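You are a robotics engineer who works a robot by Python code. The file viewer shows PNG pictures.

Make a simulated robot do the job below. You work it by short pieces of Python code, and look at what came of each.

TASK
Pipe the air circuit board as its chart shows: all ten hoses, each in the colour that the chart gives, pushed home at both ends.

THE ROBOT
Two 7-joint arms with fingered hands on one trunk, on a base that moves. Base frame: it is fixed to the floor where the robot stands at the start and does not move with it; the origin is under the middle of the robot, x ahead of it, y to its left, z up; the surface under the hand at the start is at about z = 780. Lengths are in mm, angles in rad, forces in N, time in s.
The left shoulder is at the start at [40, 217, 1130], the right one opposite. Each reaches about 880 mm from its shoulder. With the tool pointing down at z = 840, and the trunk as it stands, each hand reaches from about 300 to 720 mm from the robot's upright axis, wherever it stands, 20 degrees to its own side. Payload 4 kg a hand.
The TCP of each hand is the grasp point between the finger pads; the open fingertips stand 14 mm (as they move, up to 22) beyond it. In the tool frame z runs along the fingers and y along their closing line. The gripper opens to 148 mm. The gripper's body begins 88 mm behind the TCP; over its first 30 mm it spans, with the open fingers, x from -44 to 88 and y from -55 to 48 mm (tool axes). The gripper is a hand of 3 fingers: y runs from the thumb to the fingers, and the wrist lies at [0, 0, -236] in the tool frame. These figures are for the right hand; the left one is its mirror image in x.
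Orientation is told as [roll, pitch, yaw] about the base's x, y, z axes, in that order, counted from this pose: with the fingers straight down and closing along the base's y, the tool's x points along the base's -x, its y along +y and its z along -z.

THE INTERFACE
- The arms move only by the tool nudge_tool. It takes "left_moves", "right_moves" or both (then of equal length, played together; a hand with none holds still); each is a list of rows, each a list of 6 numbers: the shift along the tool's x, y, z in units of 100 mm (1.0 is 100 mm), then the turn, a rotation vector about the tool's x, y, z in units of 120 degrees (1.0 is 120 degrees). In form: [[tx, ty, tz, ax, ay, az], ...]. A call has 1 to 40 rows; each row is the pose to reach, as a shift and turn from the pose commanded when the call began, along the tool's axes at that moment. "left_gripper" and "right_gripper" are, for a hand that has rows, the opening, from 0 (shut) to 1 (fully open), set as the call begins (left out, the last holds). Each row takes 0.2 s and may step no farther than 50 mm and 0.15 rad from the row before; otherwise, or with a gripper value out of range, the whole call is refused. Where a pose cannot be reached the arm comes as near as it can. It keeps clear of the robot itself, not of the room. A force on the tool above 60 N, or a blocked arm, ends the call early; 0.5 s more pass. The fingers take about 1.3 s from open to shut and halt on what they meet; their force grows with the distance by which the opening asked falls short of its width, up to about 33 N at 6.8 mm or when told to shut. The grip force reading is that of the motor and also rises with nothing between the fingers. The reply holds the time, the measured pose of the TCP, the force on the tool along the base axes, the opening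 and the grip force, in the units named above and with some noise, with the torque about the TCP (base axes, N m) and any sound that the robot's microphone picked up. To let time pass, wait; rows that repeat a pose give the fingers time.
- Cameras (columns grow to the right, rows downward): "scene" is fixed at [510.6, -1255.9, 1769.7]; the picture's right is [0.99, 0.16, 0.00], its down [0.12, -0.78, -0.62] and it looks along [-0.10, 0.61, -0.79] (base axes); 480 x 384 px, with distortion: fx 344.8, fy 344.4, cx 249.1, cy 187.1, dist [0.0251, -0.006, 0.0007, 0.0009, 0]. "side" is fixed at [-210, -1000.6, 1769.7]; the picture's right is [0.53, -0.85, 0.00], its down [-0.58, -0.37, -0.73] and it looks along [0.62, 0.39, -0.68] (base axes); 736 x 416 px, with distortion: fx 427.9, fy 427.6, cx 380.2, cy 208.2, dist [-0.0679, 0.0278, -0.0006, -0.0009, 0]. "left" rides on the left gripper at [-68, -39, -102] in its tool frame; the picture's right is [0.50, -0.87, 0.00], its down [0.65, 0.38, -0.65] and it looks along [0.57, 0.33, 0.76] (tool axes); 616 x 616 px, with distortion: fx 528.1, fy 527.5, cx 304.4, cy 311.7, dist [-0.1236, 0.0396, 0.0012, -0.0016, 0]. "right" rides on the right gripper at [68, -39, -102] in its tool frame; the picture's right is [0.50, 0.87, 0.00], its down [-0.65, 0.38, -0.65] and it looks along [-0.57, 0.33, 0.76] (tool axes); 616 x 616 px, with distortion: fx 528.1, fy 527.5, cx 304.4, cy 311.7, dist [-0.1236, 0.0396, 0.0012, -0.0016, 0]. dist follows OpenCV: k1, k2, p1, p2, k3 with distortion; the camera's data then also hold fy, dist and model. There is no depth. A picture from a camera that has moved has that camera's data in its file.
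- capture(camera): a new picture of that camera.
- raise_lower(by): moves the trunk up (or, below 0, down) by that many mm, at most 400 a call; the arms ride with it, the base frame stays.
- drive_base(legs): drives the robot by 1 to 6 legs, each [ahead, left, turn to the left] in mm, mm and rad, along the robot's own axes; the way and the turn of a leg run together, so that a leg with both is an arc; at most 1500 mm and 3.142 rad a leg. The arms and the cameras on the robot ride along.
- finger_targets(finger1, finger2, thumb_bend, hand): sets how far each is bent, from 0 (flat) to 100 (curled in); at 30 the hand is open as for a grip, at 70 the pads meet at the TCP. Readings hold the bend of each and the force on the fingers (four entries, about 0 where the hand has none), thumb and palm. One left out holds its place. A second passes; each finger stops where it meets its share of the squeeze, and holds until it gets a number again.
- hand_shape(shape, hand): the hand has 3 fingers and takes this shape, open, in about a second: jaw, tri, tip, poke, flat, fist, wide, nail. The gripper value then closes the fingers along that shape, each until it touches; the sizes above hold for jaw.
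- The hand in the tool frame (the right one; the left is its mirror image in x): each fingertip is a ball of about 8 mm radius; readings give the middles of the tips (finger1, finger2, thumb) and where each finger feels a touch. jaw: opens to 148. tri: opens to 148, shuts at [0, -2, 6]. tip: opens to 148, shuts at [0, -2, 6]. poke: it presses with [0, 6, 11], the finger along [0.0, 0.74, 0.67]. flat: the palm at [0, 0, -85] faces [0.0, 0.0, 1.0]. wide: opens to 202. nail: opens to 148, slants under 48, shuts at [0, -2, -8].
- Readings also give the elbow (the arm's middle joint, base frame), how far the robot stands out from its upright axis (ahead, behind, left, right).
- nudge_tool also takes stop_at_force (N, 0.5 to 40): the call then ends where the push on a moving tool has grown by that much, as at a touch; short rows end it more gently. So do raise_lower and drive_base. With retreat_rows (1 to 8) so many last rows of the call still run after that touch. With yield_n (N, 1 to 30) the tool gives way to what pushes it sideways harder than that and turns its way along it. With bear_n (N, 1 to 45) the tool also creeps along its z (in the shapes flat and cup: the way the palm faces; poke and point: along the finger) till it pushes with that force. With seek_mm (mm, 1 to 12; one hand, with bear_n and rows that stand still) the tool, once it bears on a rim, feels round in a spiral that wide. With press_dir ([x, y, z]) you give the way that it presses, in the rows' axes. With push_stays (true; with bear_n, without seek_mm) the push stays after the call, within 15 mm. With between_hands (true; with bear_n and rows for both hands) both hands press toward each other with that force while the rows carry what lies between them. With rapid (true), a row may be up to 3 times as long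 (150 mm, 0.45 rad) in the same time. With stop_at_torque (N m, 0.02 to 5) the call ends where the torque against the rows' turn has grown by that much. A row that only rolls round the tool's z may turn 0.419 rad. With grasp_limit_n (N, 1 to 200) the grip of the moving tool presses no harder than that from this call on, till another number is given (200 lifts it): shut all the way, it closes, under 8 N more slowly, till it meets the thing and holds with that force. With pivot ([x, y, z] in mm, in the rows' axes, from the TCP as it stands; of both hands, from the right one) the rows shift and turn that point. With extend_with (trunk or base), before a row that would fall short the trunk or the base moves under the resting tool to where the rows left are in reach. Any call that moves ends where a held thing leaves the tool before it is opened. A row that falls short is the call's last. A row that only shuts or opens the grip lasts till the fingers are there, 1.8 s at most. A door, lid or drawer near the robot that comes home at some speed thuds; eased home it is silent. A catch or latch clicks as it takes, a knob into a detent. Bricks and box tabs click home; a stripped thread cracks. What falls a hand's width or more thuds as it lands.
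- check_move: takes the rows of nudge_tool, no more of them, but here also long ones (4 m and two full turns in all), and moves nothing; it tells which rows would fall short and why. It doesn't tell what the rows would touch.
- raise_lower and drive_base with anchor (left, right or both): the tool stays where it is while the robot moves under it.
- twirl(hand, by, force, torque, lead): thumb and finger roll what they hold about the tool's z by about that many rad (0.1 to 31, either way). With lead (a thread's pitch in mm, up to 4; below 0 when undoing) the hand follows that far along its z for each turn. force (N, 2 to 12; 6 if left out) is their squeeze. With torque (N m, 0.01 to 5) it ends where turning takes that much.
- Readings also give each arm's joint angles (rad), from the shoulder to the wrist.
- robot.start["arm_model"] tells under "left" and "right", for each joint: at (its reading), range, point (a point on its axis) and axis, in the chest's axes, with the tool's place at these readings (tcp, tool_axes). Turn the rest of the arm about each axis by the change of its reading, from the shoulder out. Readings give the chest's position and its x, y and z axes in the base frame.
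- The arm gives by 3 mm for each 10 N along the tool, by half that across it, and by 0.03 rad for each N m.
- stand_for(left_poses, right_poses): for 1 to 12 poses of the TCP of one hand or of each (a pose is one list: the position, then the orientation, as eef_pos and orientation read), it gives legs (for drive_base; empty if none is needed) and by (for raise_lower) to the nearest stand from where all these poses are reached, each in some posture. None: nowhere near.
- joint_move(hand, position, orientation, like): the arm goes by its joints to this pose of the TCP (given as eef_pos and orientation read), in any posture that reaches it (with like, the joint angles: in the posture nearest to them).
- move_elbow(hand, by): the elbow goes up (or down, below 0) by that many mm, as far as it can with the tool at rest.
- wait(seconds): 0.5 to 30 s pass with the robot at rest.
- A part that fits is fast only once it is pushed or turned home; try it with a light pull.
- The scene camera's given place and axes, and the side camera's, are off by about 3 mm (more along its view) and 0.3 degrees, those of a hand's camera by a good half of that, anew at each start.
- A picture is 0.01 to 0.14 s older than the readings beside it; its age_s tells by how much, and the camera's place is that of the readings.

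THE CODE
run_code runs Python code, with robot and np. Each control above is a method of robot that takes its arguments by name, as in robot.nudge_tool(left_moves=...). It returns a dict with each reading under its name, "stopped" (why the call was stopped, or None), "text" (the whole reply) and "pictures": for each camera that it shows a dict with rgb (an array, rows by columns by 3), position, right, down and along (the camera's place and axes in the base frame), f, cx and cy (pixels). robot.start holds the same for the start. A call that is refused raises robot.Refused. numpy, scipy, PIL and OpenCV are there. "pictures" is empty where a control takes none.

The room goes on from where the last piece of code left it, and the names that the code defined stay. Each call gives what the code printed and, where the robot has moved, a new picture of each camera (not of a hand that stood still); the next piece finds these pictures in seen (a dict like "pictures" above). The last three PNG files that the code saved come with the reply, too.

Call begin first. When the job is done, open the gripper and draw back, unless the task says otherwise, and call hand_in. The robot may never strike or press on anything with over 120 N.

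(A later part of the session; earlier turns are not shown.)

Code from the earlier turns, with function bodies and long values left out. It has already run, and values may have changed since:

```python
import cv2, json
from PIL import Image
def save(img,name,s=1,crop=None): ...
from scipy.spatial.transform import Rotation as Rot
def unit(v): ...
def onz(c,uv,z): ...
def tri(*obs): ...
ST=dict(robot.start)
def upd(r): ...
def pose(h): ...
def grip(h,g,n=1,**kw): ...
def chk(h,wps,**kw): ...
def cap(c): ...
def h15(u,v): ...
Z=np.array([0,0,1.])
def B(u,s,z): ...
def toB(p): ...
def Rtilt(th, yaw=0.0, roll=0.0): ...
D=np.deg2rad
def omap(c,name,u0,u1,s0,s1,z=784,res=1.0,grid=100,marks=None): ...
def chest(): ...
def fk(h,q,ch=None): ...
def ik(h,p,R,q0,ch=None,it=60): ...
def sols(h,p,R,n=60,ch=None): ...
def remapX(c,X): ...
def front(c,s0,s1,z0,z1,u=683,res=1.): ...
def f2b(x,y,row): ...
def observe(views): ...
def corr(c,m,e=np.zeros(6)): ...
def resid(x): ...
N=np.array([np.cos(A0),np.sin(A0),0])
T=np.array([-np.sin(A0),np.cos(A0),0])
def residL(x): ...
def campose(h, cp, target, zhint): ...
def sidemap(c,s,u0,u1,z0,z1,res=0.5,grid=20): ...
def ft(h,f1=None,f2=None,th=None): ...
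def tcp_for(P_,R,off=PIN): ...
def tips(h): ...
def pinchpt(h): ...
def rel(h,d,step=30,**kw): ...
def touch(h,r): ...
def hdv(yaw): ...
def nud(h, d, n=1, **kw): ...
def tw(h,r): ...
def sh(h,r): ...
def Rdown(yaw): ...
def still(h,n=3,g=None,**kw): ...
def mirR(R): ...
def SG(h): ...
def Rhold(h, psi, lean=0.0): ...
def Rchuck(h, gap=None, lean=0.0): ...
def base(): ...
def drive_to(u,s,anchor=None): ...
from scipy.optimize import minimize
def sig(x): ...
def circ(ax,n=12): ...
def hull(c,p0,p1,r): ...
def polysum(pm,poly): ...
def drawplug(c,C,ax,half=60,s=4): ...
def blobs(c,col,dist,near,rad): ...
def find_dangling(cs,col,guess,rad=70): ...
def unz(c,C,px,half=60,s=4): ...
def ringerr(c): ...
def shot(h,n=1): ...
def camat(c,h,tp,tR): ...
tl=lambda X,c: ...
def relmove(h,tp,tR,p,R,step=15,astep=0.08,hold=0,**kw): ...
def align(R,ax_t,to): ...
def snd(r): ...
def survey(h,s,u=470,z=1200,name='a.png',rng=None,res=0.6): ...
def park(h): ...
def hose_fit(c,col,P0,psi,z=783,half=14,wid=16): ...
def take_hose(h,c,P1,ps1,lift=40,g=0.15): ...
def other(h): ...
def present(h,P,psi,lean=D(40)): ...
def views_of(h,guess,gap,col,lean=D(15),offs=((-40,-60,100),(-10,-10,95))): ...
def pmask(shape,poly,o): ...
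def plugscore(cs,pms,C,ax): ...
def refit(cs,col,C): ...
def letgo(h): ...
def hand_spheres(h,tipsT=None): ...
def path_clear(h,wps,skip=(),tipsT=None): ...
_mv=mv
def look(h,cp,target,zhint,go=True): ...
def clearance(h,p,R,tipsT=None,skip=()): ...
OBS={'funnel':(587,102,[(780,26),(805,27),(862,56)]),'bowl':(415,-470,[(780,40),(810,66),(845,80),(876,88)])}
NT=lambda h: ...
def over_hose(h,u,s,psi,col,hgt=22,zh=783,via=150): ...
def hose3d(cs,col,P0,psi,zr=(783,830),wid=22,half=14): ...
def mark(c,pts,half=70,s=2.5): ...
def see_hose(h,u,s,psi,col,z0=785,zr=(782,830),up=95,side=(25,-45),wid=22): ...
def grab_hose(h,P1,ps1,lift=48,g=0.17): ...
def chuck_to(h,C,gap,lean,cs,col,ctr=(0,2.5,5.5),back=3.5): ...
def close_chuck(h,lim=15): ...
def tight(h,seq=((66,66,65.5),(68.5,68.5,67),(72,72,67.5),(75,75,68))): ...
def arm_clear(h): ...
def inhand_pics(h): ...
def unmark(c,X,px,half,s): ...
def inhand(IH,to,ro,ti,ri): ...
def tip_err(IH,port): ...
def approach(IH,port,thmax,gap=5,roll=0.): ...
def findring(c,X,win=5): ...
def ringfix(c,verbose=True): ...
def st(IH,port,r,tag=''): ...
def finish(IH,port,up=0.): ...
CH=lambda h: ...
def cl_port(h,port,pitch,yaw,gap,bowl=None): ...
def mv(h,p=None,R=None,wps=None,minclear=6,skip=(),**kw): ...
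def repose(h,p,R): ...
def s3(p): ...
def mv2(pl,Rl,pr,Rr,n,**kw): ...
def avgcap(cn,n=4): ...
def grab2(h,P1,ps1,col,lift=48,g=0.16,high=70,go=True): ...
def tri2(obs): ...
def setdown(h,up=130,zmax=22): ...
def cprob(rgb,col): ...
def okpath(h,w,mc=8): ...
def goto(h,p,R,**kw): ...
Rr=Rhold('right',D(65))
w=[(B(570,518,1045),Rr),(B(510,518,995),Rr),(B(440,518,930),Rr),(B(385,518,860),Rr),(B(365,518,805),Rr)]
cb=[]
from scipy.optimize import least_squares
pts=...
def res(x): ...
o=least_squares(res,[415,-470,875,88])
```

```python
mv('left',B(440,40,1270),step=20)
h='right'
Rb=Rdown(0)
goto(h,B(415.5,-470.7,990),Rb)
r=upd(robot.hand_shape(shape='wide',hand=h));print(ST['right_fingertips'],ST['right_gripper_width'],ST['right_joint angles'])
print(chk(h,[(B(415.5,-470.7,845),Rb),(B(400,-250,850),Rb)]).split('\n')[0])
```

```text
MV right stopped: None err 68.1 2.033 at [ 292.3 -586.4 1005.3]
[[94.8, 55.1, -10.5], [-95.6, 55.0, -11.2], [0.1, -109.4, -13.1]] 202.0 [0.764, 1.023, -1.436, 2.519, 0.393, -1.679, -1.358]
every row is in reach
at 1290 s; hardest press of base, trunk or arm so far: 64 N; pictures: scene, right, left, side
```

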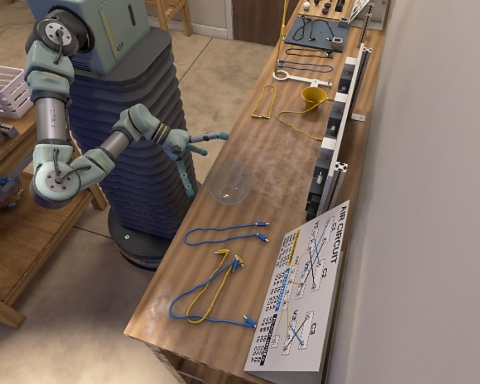

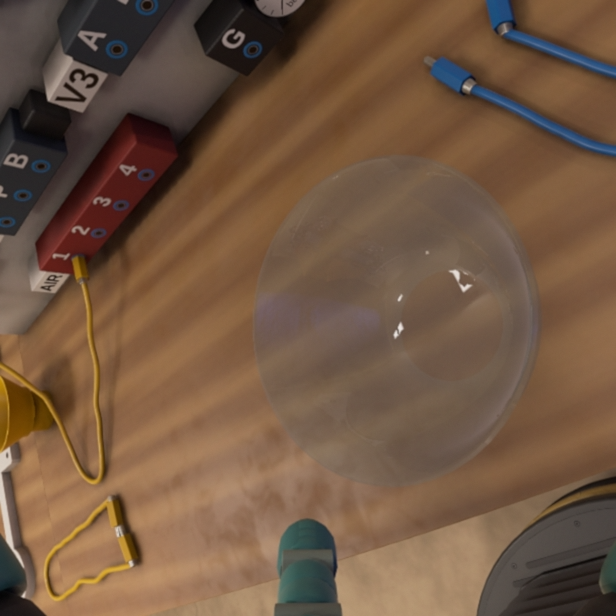

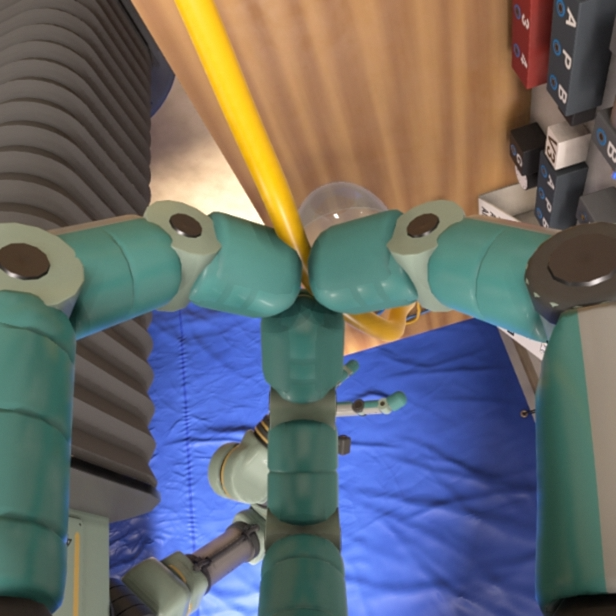

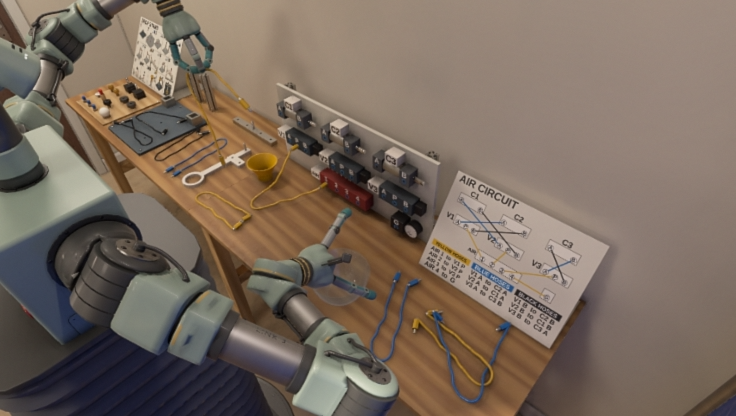

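```python
def mv(h,p=None,R=None,wps=None,minclear=6,skip=(),**kw):
    p0,Ra=pose(h)
    if wps is None: wps=[(p0 if p is None else np.array(p,float), Ra if R is None else R)]
    w=path_clear(h,wps,skip)
    assert w[1]>=minclear,('too close',h,w)
    t=chk(h,wps).split('\n')[0]
    assert 'every row' in t,t
    r=_mv(h,wps=wps,**kw)
    p1,R1=pose(h);e=np.linalg.norm(p1-wps[-1][0]);ea=np.linalg.norm(Rot.from_matrix(R1.T@wps[-1][1]).as_rotvec())
    if 'stop_at_force' not in kw: assert e<15 and ea<0.1,('fell short',h,e,ea,r['stopped'])
    return r
print(toB(pose(h)[0]),pose(h)[1].round(2))
mv(h,B(415.5,-470.7,1010),Rb)
print(ST['right_joint angles'],toB(ST['right_elbow']))
```

```text
[ 385.369 -529.846 1005.3  ] [[ 0.04 -0.54  0.84]
 [-0.99 -0.15 -0.05]
 [ 0.15 -0.83 -0.54]]
[1.223, 0.613, -1.257, 1.862, 2.086, -2.176, 0.379] [ 279.573 -714.844 1205.5  ]
at 1297 s; hardest press of base, trunk or arm so far: 64 N; pictures: scene, right, side
```

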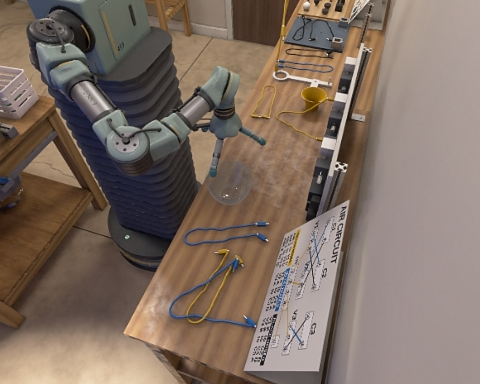

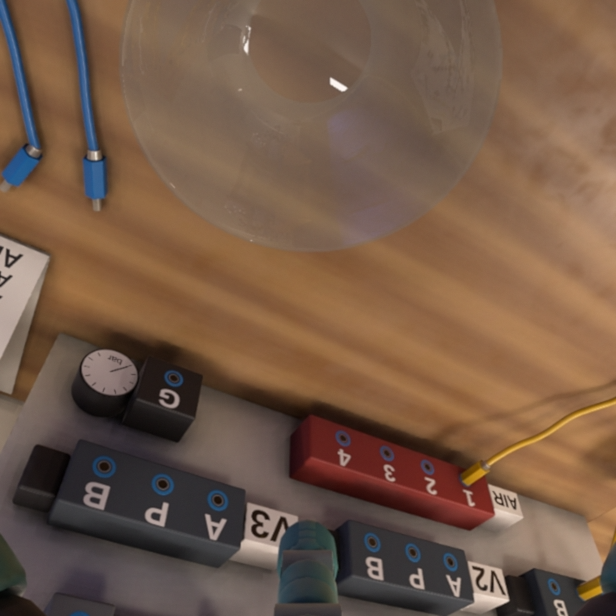

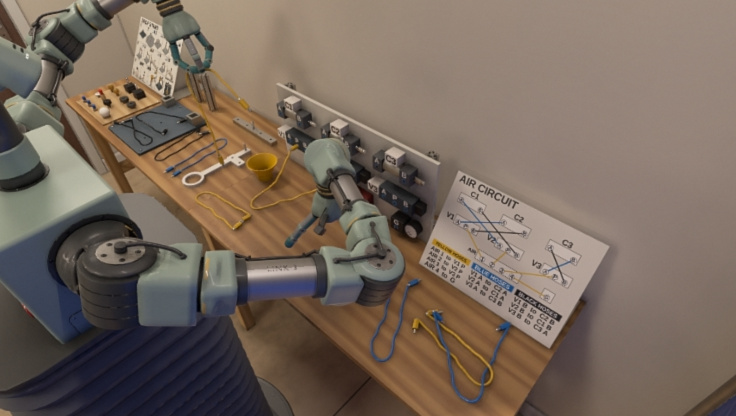

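```python
_mv(h,B(415.5,-470.7,885),Rb,step=20,hold=1)
r=nud(h,-38*Z,13,stop_at_force=2);print(pose(h)[0][2],r['stopped'],tips(h).round())
if r['stopped']: nud(h,5*Z,1)
r=still(h,10,g=0,grasp_limit_n=10)
print(ST['right_gripper_width'],ST['right_finger forces'],ST['right_fingertips'],ST['right_ft_force'],r.get('right_touch'),snd(r))
print(tips(h).round())
save(avgcap('side')['rgb'],'b.png',5,crop=(260,180,440,340))
```

```text
848.4 None [[ 323. -415.  861.]
 [ 514. -415.  860.]
 [ 419. -578.  862.]]
179.5 [5.1, 4.5, 0.1, 0.1, 3.4, 0.0] [[84.7, 49.2, -5.0], [-80.6, 46.8, -1.6], [0.1, -95.3, -3.7]] [-0.1, 1.3, 3.2] [[73.1, 42.1, -27.6], [-68.9, 39.8, -27.0], [0.5, -83.2, -26.6]] []
[[ 334. -422.  853.]
 [ 499. -424.  850.]
 [ 418. -566.  853.]]
at 1306 s; hardest press of base, trunk or arm so far: 64 N; pictures: scene, right, side, b.png
```

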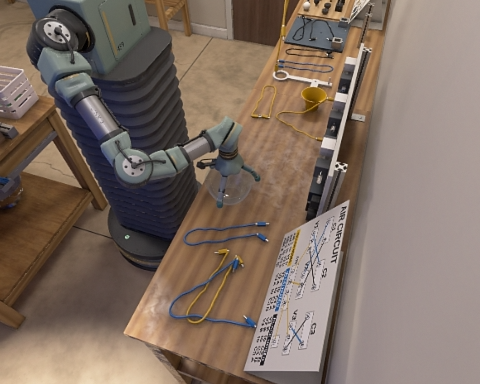

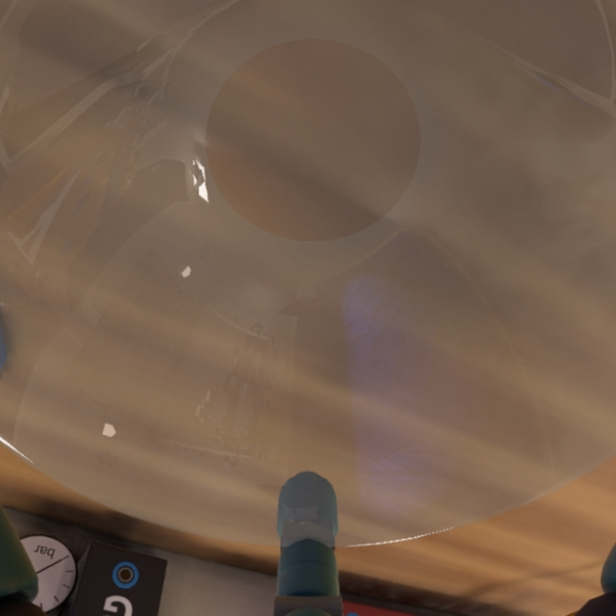

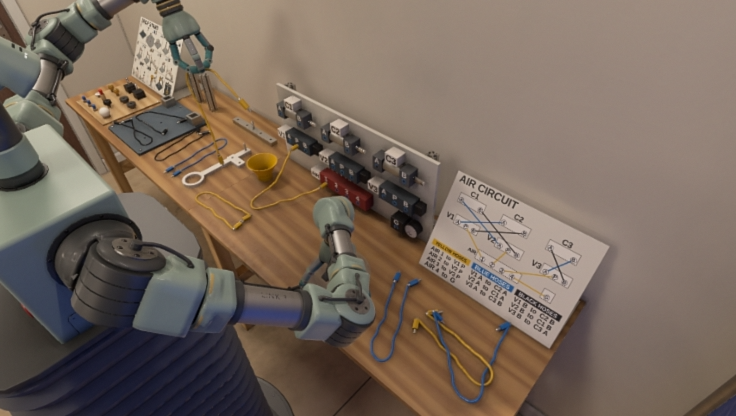

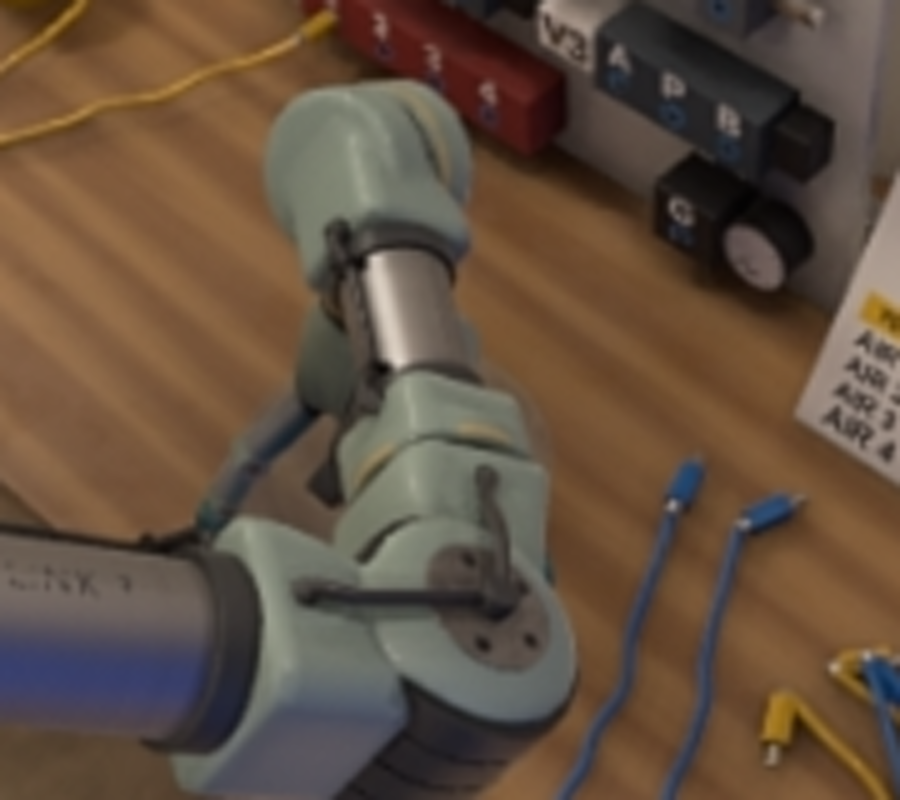

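```python
r=nud(h,4*Z,3);r=upd(robot.wait(seconds=1))
print(r['stopped'],ST['right_mean force'] if 'right_mean force' in r else r['right_ft_force'],ST['right_finger forces'],r.get('right_touch'),pose(h)[0][2])
```

```text
None [-0.06, 0.97, -0.14] [4.7, 4.1, 0.1, 0.0, 1.7, 0.0] [[73.8, 41.7, -24.3], [-69.2, 40.1, -25.0], [1.3, -84.6, -22.7]] 851.0
at 1308 s; hardest press of base, trunk or arm so far: 64 N; pictures: scene, side
```

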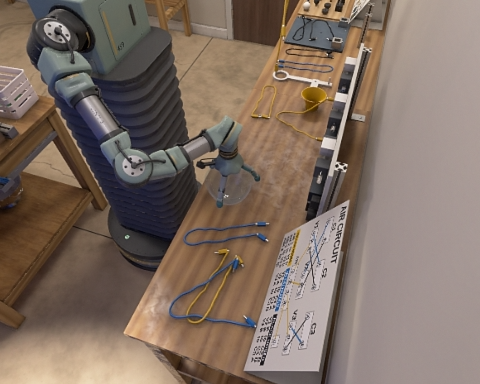

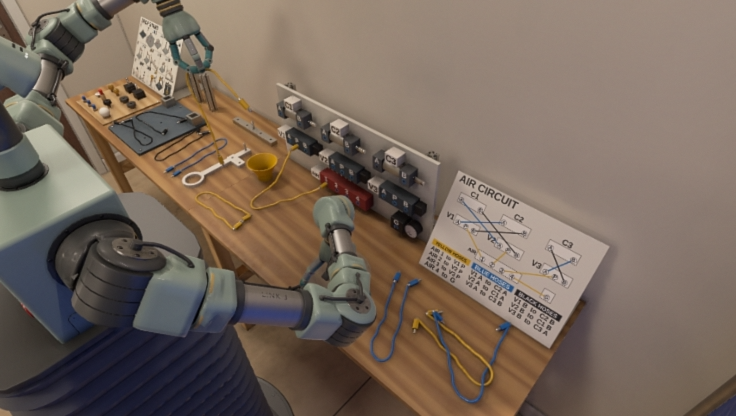

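```python
def bst(r): print(r['stopped'],toB(pose('right')[0]).round(1),r['right_ft_force'],ST['right_finger forces'],r.get('right_touch'),snd(r))
r=nud(h,-2*Z,1);bst(r)
r=nud(h,30*T,10,stop_at_force=8);bst(r)
c=shot(h);save(c['rgb'],'a.png',1)
```

```text
None [ 418.7 -470.1  850.3] [0.4, 0.8, 3.4] [4.8, 4.8, 0.0, 0.0, 2.6, 0.1] [[72.9, 42.1, -24.6], [-68.6, 40.2, -24.3], [0.8, -83.6, -24.1]] []
None [ 418.8 -442.2  850.4] [-1.1, -2.9, 4.6] [3.4, 3.4, 0.0, 0.0, 4.0, 0.1] [[73.2, 41.9, -24.7], [-67.7, 40.9, -24.5], [1.1, -84.4, -24.1]] []
at 1312 s; hardest press of base, trunk or arm so far: 64 N; pictures: scene, right, side, a.png
```

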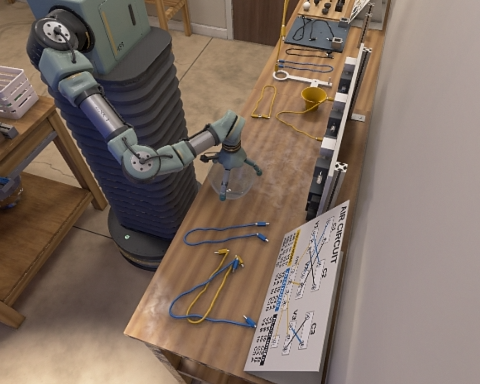

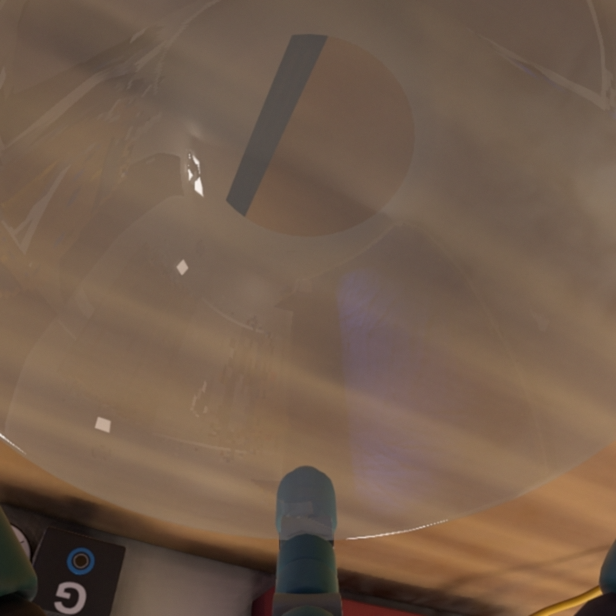

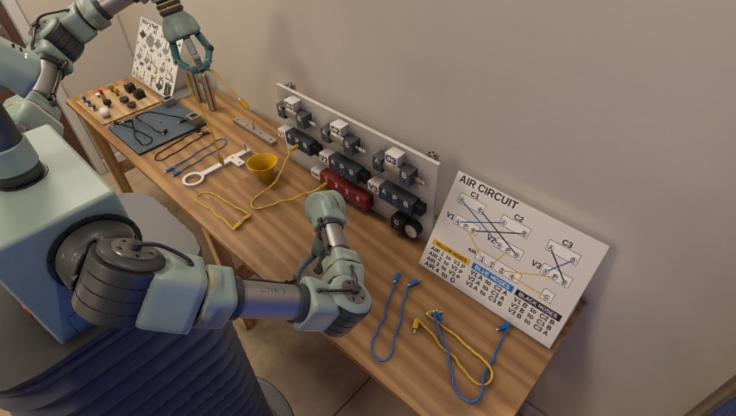

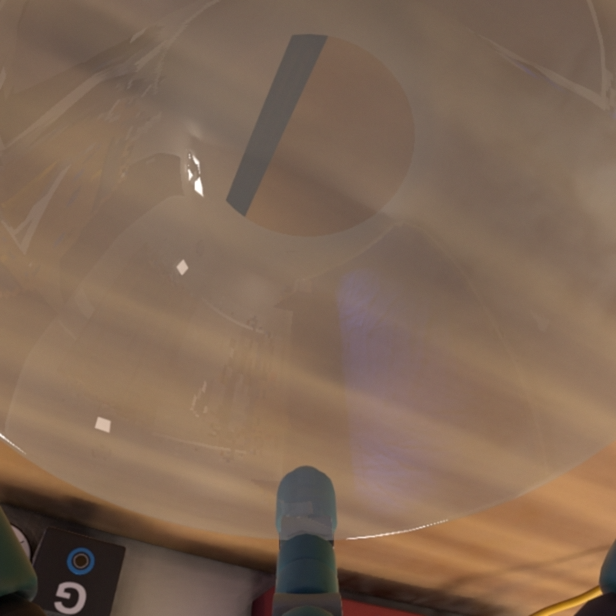

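```python
for k in range(3):
    r=nud(h,62*T-4*N,16,stop_at_force=8);bst(r)
    tz=np.array(r.get('right_touch'),float)[:,2]
    if r['stopped'] or np.ptp(tz)>5: break
save(shot(h)['rgb'],'a.png',1)
```

```text
None [ 414.2 -381.   850.4] [-0.4, -4.2, 4.0] [2.8, 2.2, 0.0, 0.0, 4.4, 0.1] [[73.2, 41.9, -24.9], [-67.9, 39.8, -25.2], [0.4, -85.5, -24.2]] []
None [ 409.5 -318.7  850.6] [-1.4, -2.7, 2.7] [1.7, 1.8, 0.0, 0.0, 4.6, 0.0] [[72.5, 42.3, -23.4], [-67.7, 38.7, -25.2], [0.8, -84.5, -24.3]] []
None [ 406.7 -256.2  851.4] [0.8, -2.6, 4.5] [2.3, 1.8, 0.1, 0.1, 4.8, 0.0] [[73.1, 42.2, -24.6], [-67.5, 40.2, -24.9], [0.7, -85.6, -23.8]] []
at 1322 s; hardest press of base, trunk or arm so far: 64 N; pictures: scene, right, side, a.png
```

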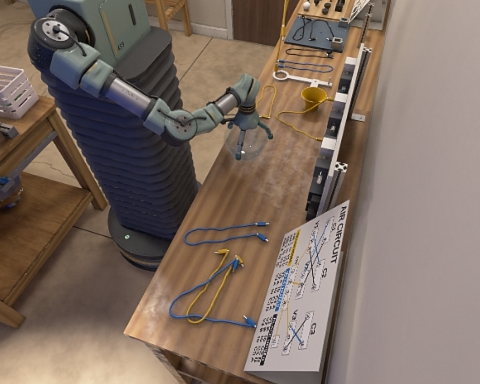

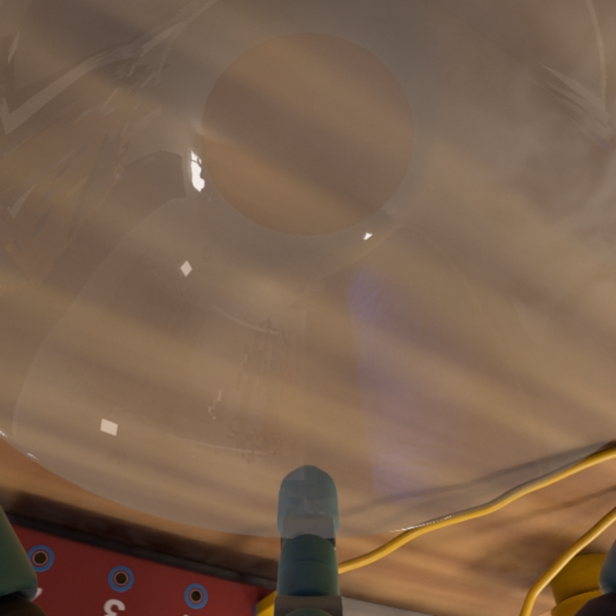

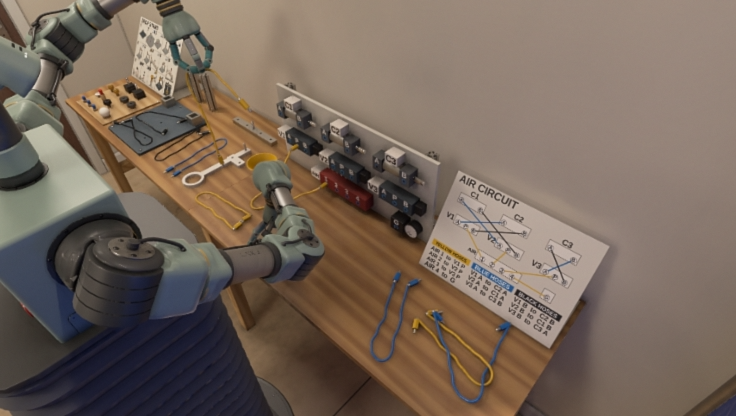

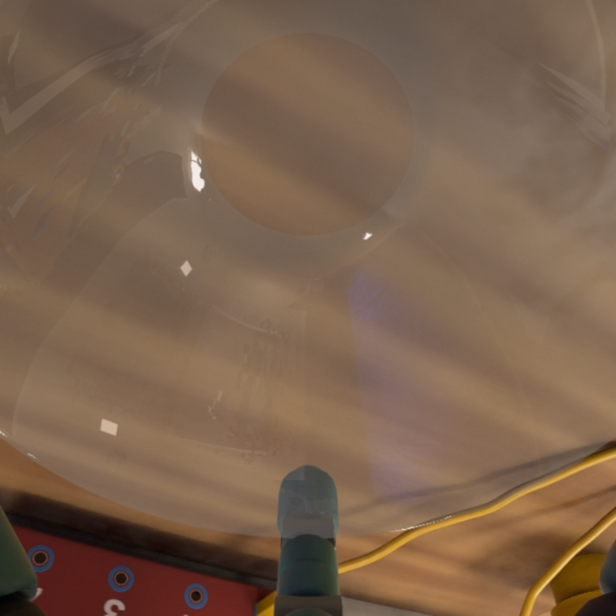

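```python
r=nud(h,-2*T,1)
grip(h,1.0,6)
r=nud(h,45*Z,6,stop_at_force=4);r=nud(h,110*Z,5);print(r['stopped'],snd(r))
prof=[(780,40),(810,66),(845,79),(873,85)]
OBS['bowl']=(404,-258,prof)
upd(robot.hand_shape(shape='tri',hand=h))
```

```text
None []
at 1331 s; hardest press of base, trunk or arm so far: 64 N; pictures: scene, right, side
```

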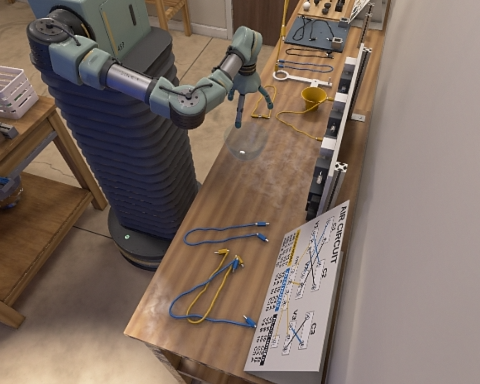

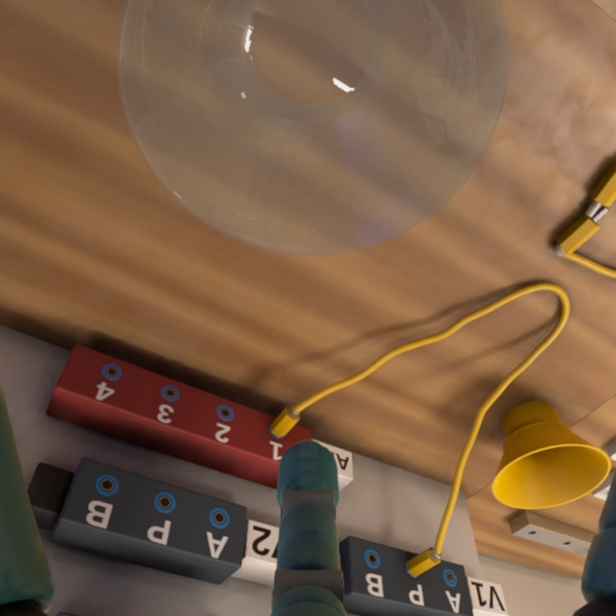

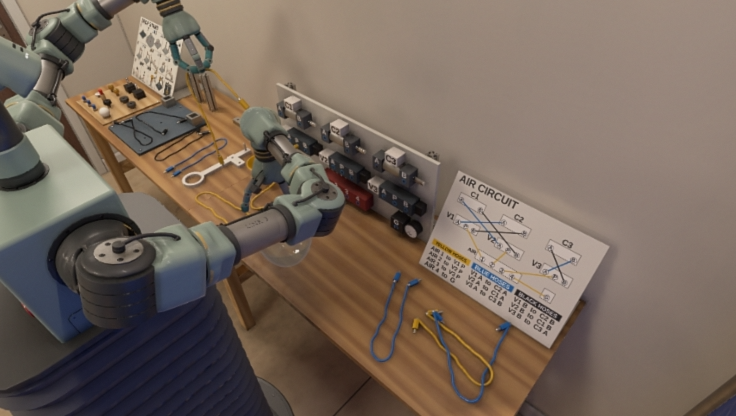

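```python
mv('right',B(470,-680,1130),Rchuck('right',D(100),D(15)))
mv('left',wps=[(B(490,-200,1275),Rhold('left',D(-80),D(30))),(B(490,-430,1270),Rhold('left',D(-80),D(40)))],step=14)
upd(robot.wait(seconds=1))
upd(robot.raise_lower(by=-110))
present('left',B(480,-420,980),D(-80))
upd(robot.wait(seconds=1))
print(toB(pose('right')[0]))
```

```text
[ 466.874 -679.911 1017.6  ]
at 1351 s; hardest press of base, trunk or arm so far: 64 N; pictures: scene, right, left, side
```

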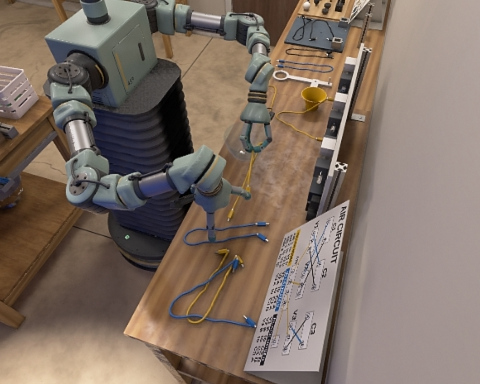

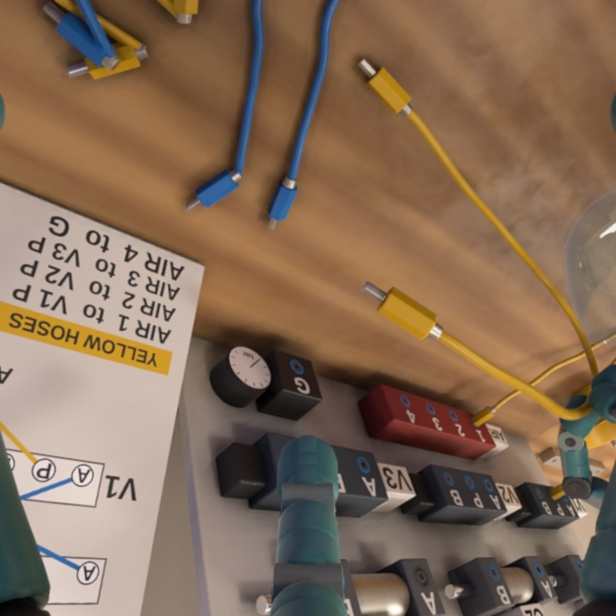

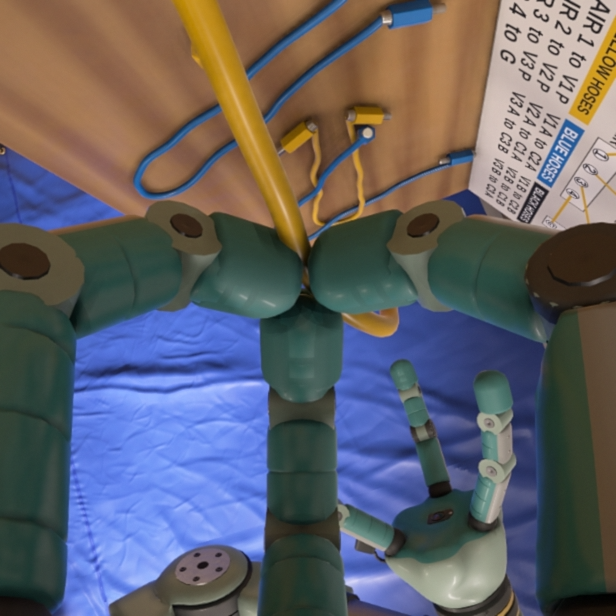

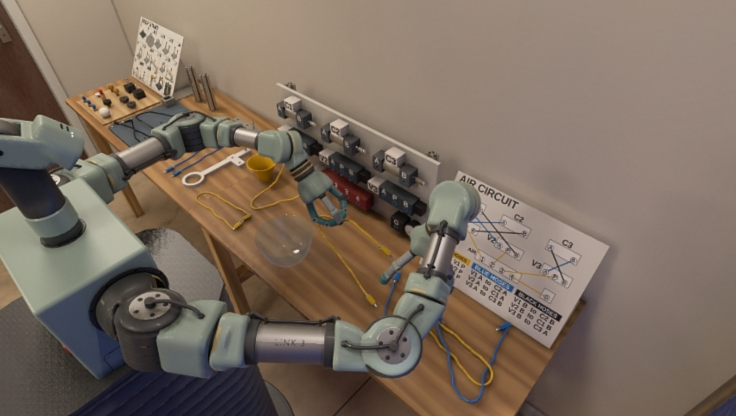

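```python
c1=shot('right')
p,R=pose('right');mv('right',p-70*N+20*T,R,hold=2);c2=shot('right')
Image.fromarray(np.hstack([cv2.resize(c['rgb'][200:480,300:616],None,fx=2.5,fy=2.5,interpolation=cv2.INTER_CUBIC) for c in (c1,c2)])).save('a.png')
```

```text
at 1353 s; hardest press of base, trunk or arm so far: 64 N; pictures: scene, right, side, a.png
```

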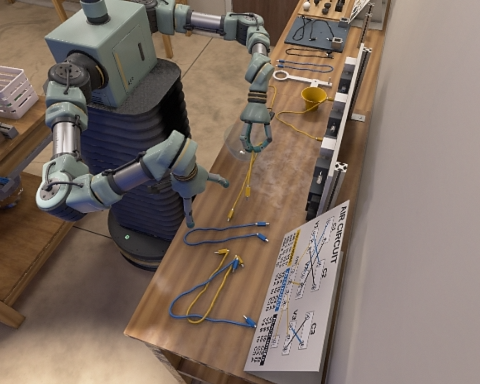

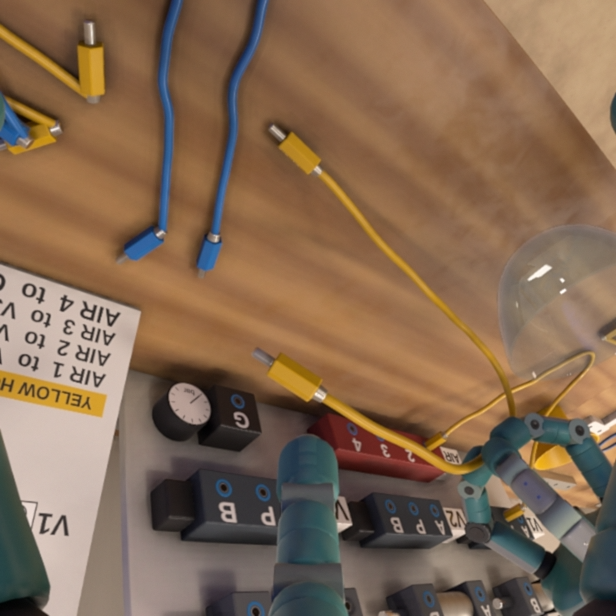

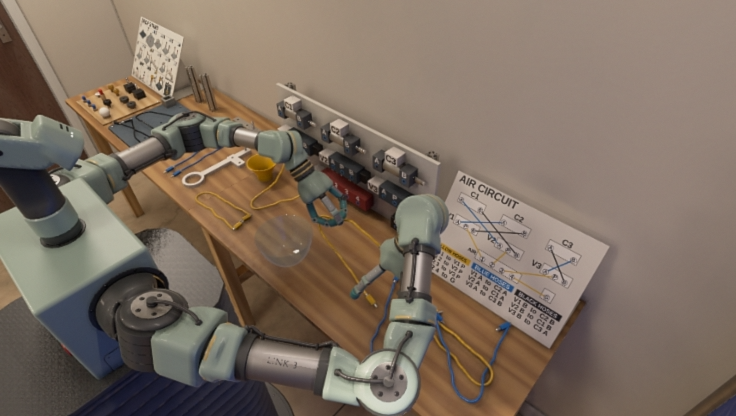

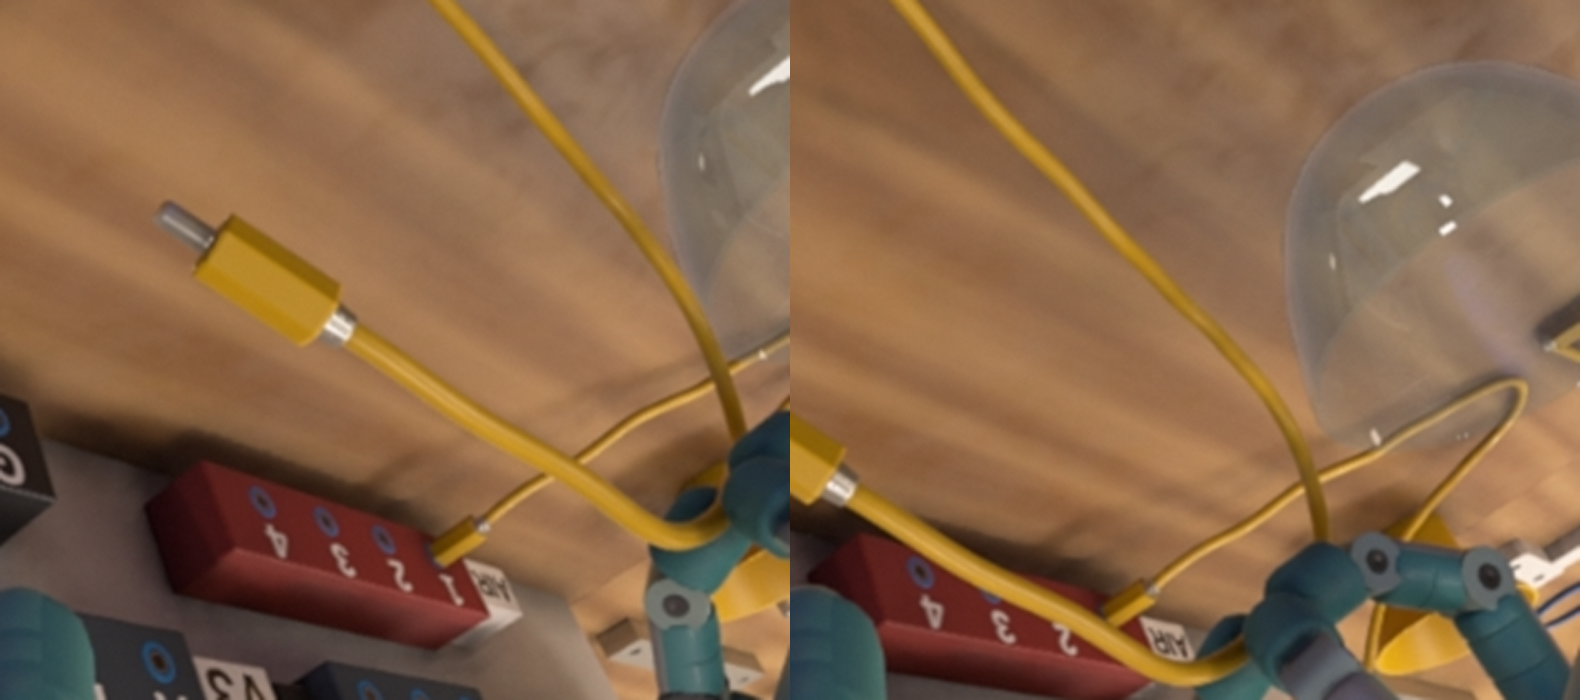

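```python
f1=lambda x,y:((x+.5)/2.5-.5+300,(y+.5)/2.5-.5+200)
tipP,e=tri((c1,f1(162,210)),(c2,(254,353)));print('tip',toB(tipP).round(1),e)
rearP,e=tri((c1,f1(350,333)),(c2,f1(852-790,492)));print('rear',toB(rearP).round(1),e,np.linalg.norm(tipP-rearP),toB(unit(tipP-rearP)))
ft,e=tri((c1,(362,63)),(c2,(272,128)));fr,e=tri((c1,(409,112)),(c2,(321,173)));print('far',toB(ft).round(),toB(fr).round())
print(toB(pose('left')[0]))
```

```text
tip [ 512.1 -573.5  926.7] [0.2, 0.2]
rear [ 503.5 -535.8  952.5] [0.38, 0.38] 46.48672339804854 [ 0.186 -0.811 -0.555]
far [ 447. -577.  784.] [ 449. -535.  801.]
[ 477.079 -418.502  980.1  ]
at 1353 s; hardest press of base, trunk or arm so far: 64 N; pictures: none, as the robot has not moved
```

```python
Rl=pose('left')[1]
d=Rl.T@Z/100
rows=[[float(v) for v in d*k]+[0,0,0] for k in (45,0,45,0,45,0,0)]
r=upd(robot.nudge_tool(left_moves=rows));print(r['stopped'],ST['left_gripper_width'])
upd(robot.wait(seconds=1.5))
c3=shot('right');save(c3['rgb'],'a.png',1.5)
```

```text
None 0.5
at 1357 s; hardest press of base, trunk or arm so far: 64 N; pictures: scene, side, a.png
```

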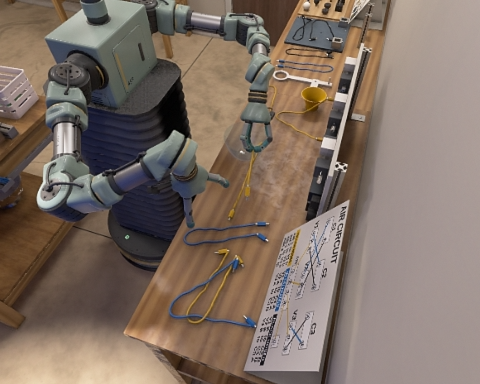

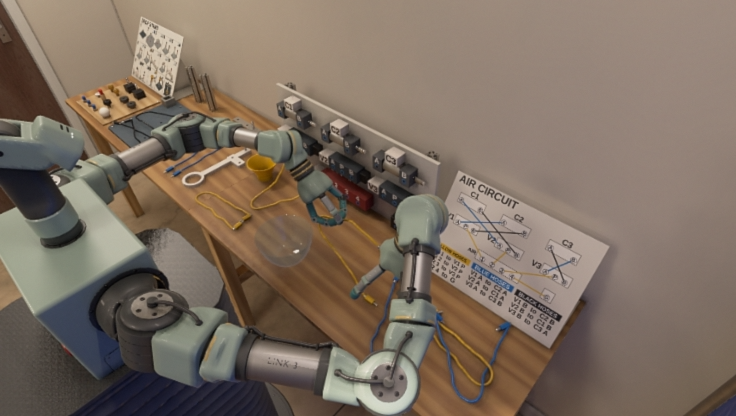

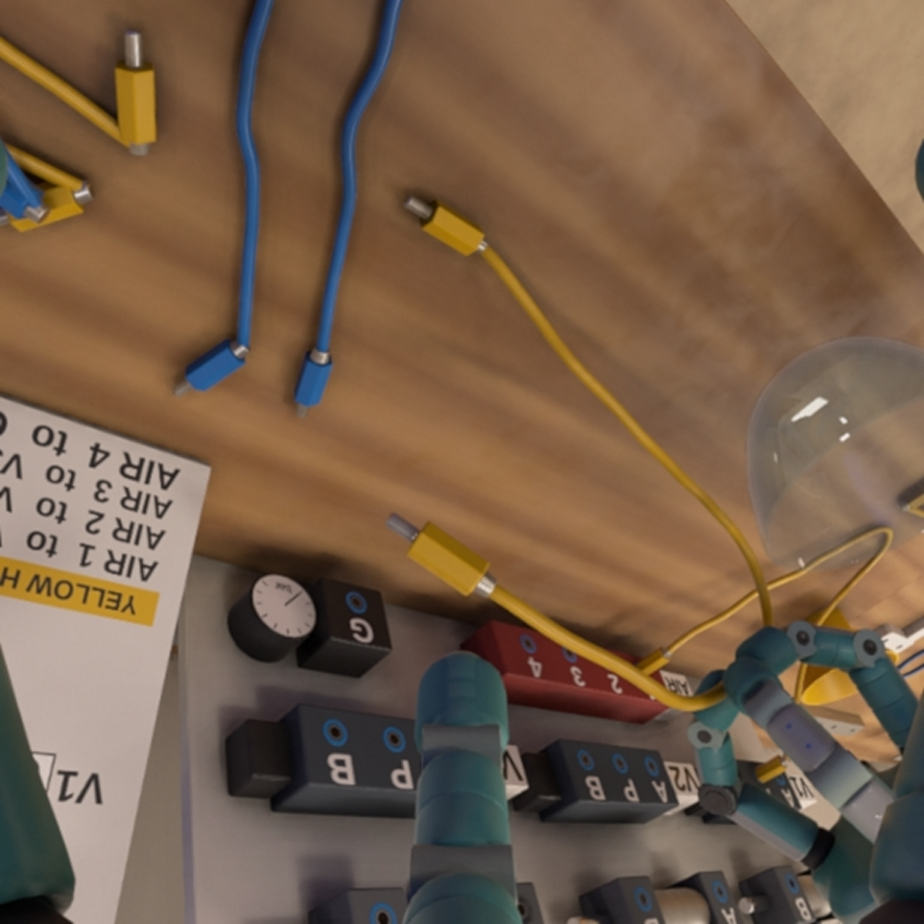

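```python
def fitplug(cs,col,C,ax):
    pms=[cprob(c['rgb'],col) for c in cs];ax=unit(ax);e1=unit(np.cross(ax,[0.3,0.5,0.1]));e2=np.cross(ax,e1)
    A=lambda x:unit(ax+x[3]/20*e1+x[4]/20*e2)
    x=np.r_[C,0,0]
    for sc0 in (3,1.2):
        o=minimize(lambda x:-plugscore(cs,pms,x[:3],A(x)),x,method='Nelder-Mead',options=dict(initial_simplex=np.vstack([x,x+sc0*np.eye(5)]),xatol=0.1,fatol=1e-3));x=o.x
    return x[:3],A(x),-o.fun
def fold(h,C,ax,end=105):
    rear=C-ax*20.3;hd=unit(ax*[1,1,0]);gap=np.arctan2(-hd@T,-hd@N);ph0=np.rad2deg(np.arcsin(-ax[2]))
    Rk=Rchuck(h,gap,D(25))
    def Q(ph,ex):
        d=hd*np.cos(D(ph))-Z*np.sin(D(ph));n=-hd*np.sin(D(ph))-Z*np.cos(D(ph))
        return tcp_for(rear+33*d-(12-ex)*n,Rk,np.array([0,4,6.]))
    if ST[h+'_shape']!='tri': upd(robot.hand_shape(shape='tri',hand=h))
    grip(h,0.02,6)
    mv(h,Q(ph0,-35),Rk)
    w=[(Q(ph,ex),Rk) for ph,ex in zip(np.linspace(ph0,end,7),[-3,6,10,10,8,5,3])]
    mv(h,wps=w,step=6)
    mv(h,Q(end,-50)+20*Z,Rk,step=12)
C=(tipP+rearP)/2-3*unit(tipP-rearP);ax=unit(tipP-rearP)
p,R=pose('right');mv('right',p+70*N-20*T,R,hold=2);c4=shot('right')
C,ax,q=fitplug([c3,c4],'y',C,ax);print(toB(C).round(1),toB(ax),q)
Image.fromarray(np.hstack([drawplug(c,C,ax,60,4) for c in (c3,c4)])).save('b.png')
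fold('right',C,ax)
grip('right',1.0,6)
```

```text
[ 506.6 -547.2  936.4] [ 0.102 -0.862 -0.497] 0.797374564087122
at 1374 s; hardest press of base, trunk or arm so far: 64 N; pictures: scene, right, side, b.png
```

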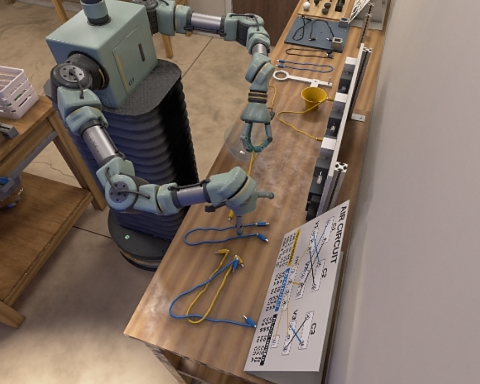

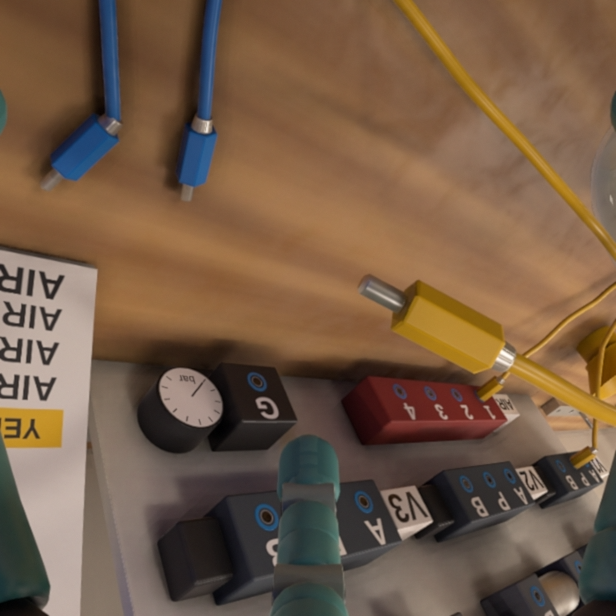

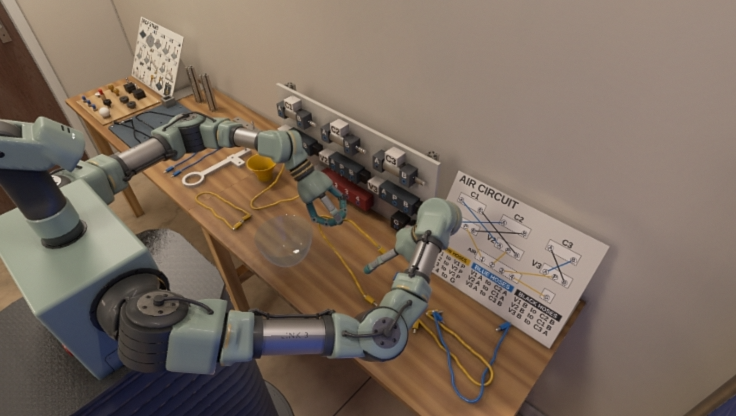

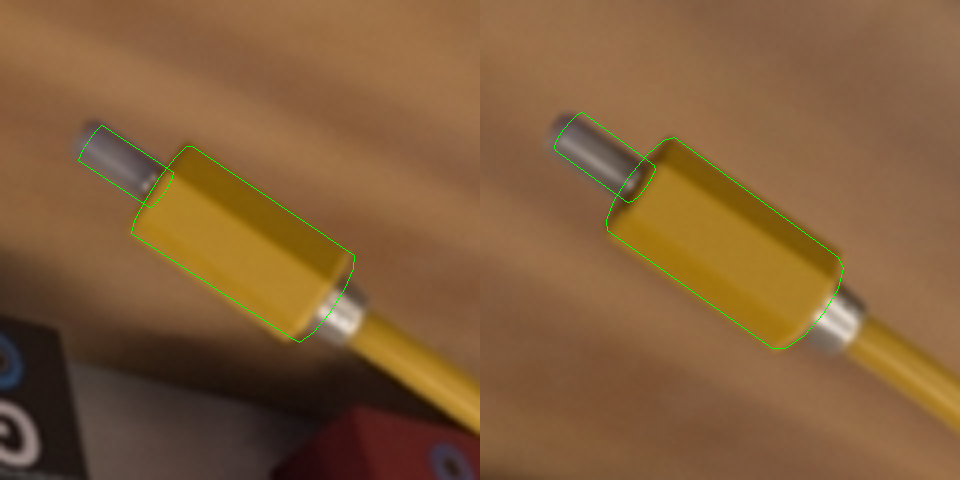

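```python
c5=shot('right')
C,ax,q=fitplug([c5,c3],'y',C,ax);print(toB(C).round(1),toB(ax),q)
h='right'
rear=C-ax*20.3;hd=unit(ax*[1,1,0]);gap=np.arctan2(-hd@T,-hd@N);ph0=np.rad2deg(np.arcsin(-ax[2]))
Rk=Rchuck(h,gap,D(25))
def Q(ph,ex):
    d=hd*np.cos(D(ph))-Z*np.sin(D(ph));n=-hd*np.sin(D(ph))-Z*np.cos(D(ph))
    return tcp_for(rear+33*d-(12-ex)*n,Rk,np.array([0,4,6.]))
grip(h,0.02,6)
mv(h,Q(ph0,-35),Rk);ims=[]
for ph,ex in zip(np.linspace(ph0,105,4),[0,10,8,3]):
    mv(h,Q(ph,ex),Rk,step=6,hold=1);ims.append(shot(h)['rgb'][60:460,180:580])
Image.fromarray(np.hstack(ims)).save('a.png')
```

```text
[ 503.8 -550.6  938.2] [-0.046 -0.964 -0.263] 0.7025029850005591
at 1386 s; hardest press of base, trunk or arm so far: 64 N; pictures: scene, right, side, a.png
```

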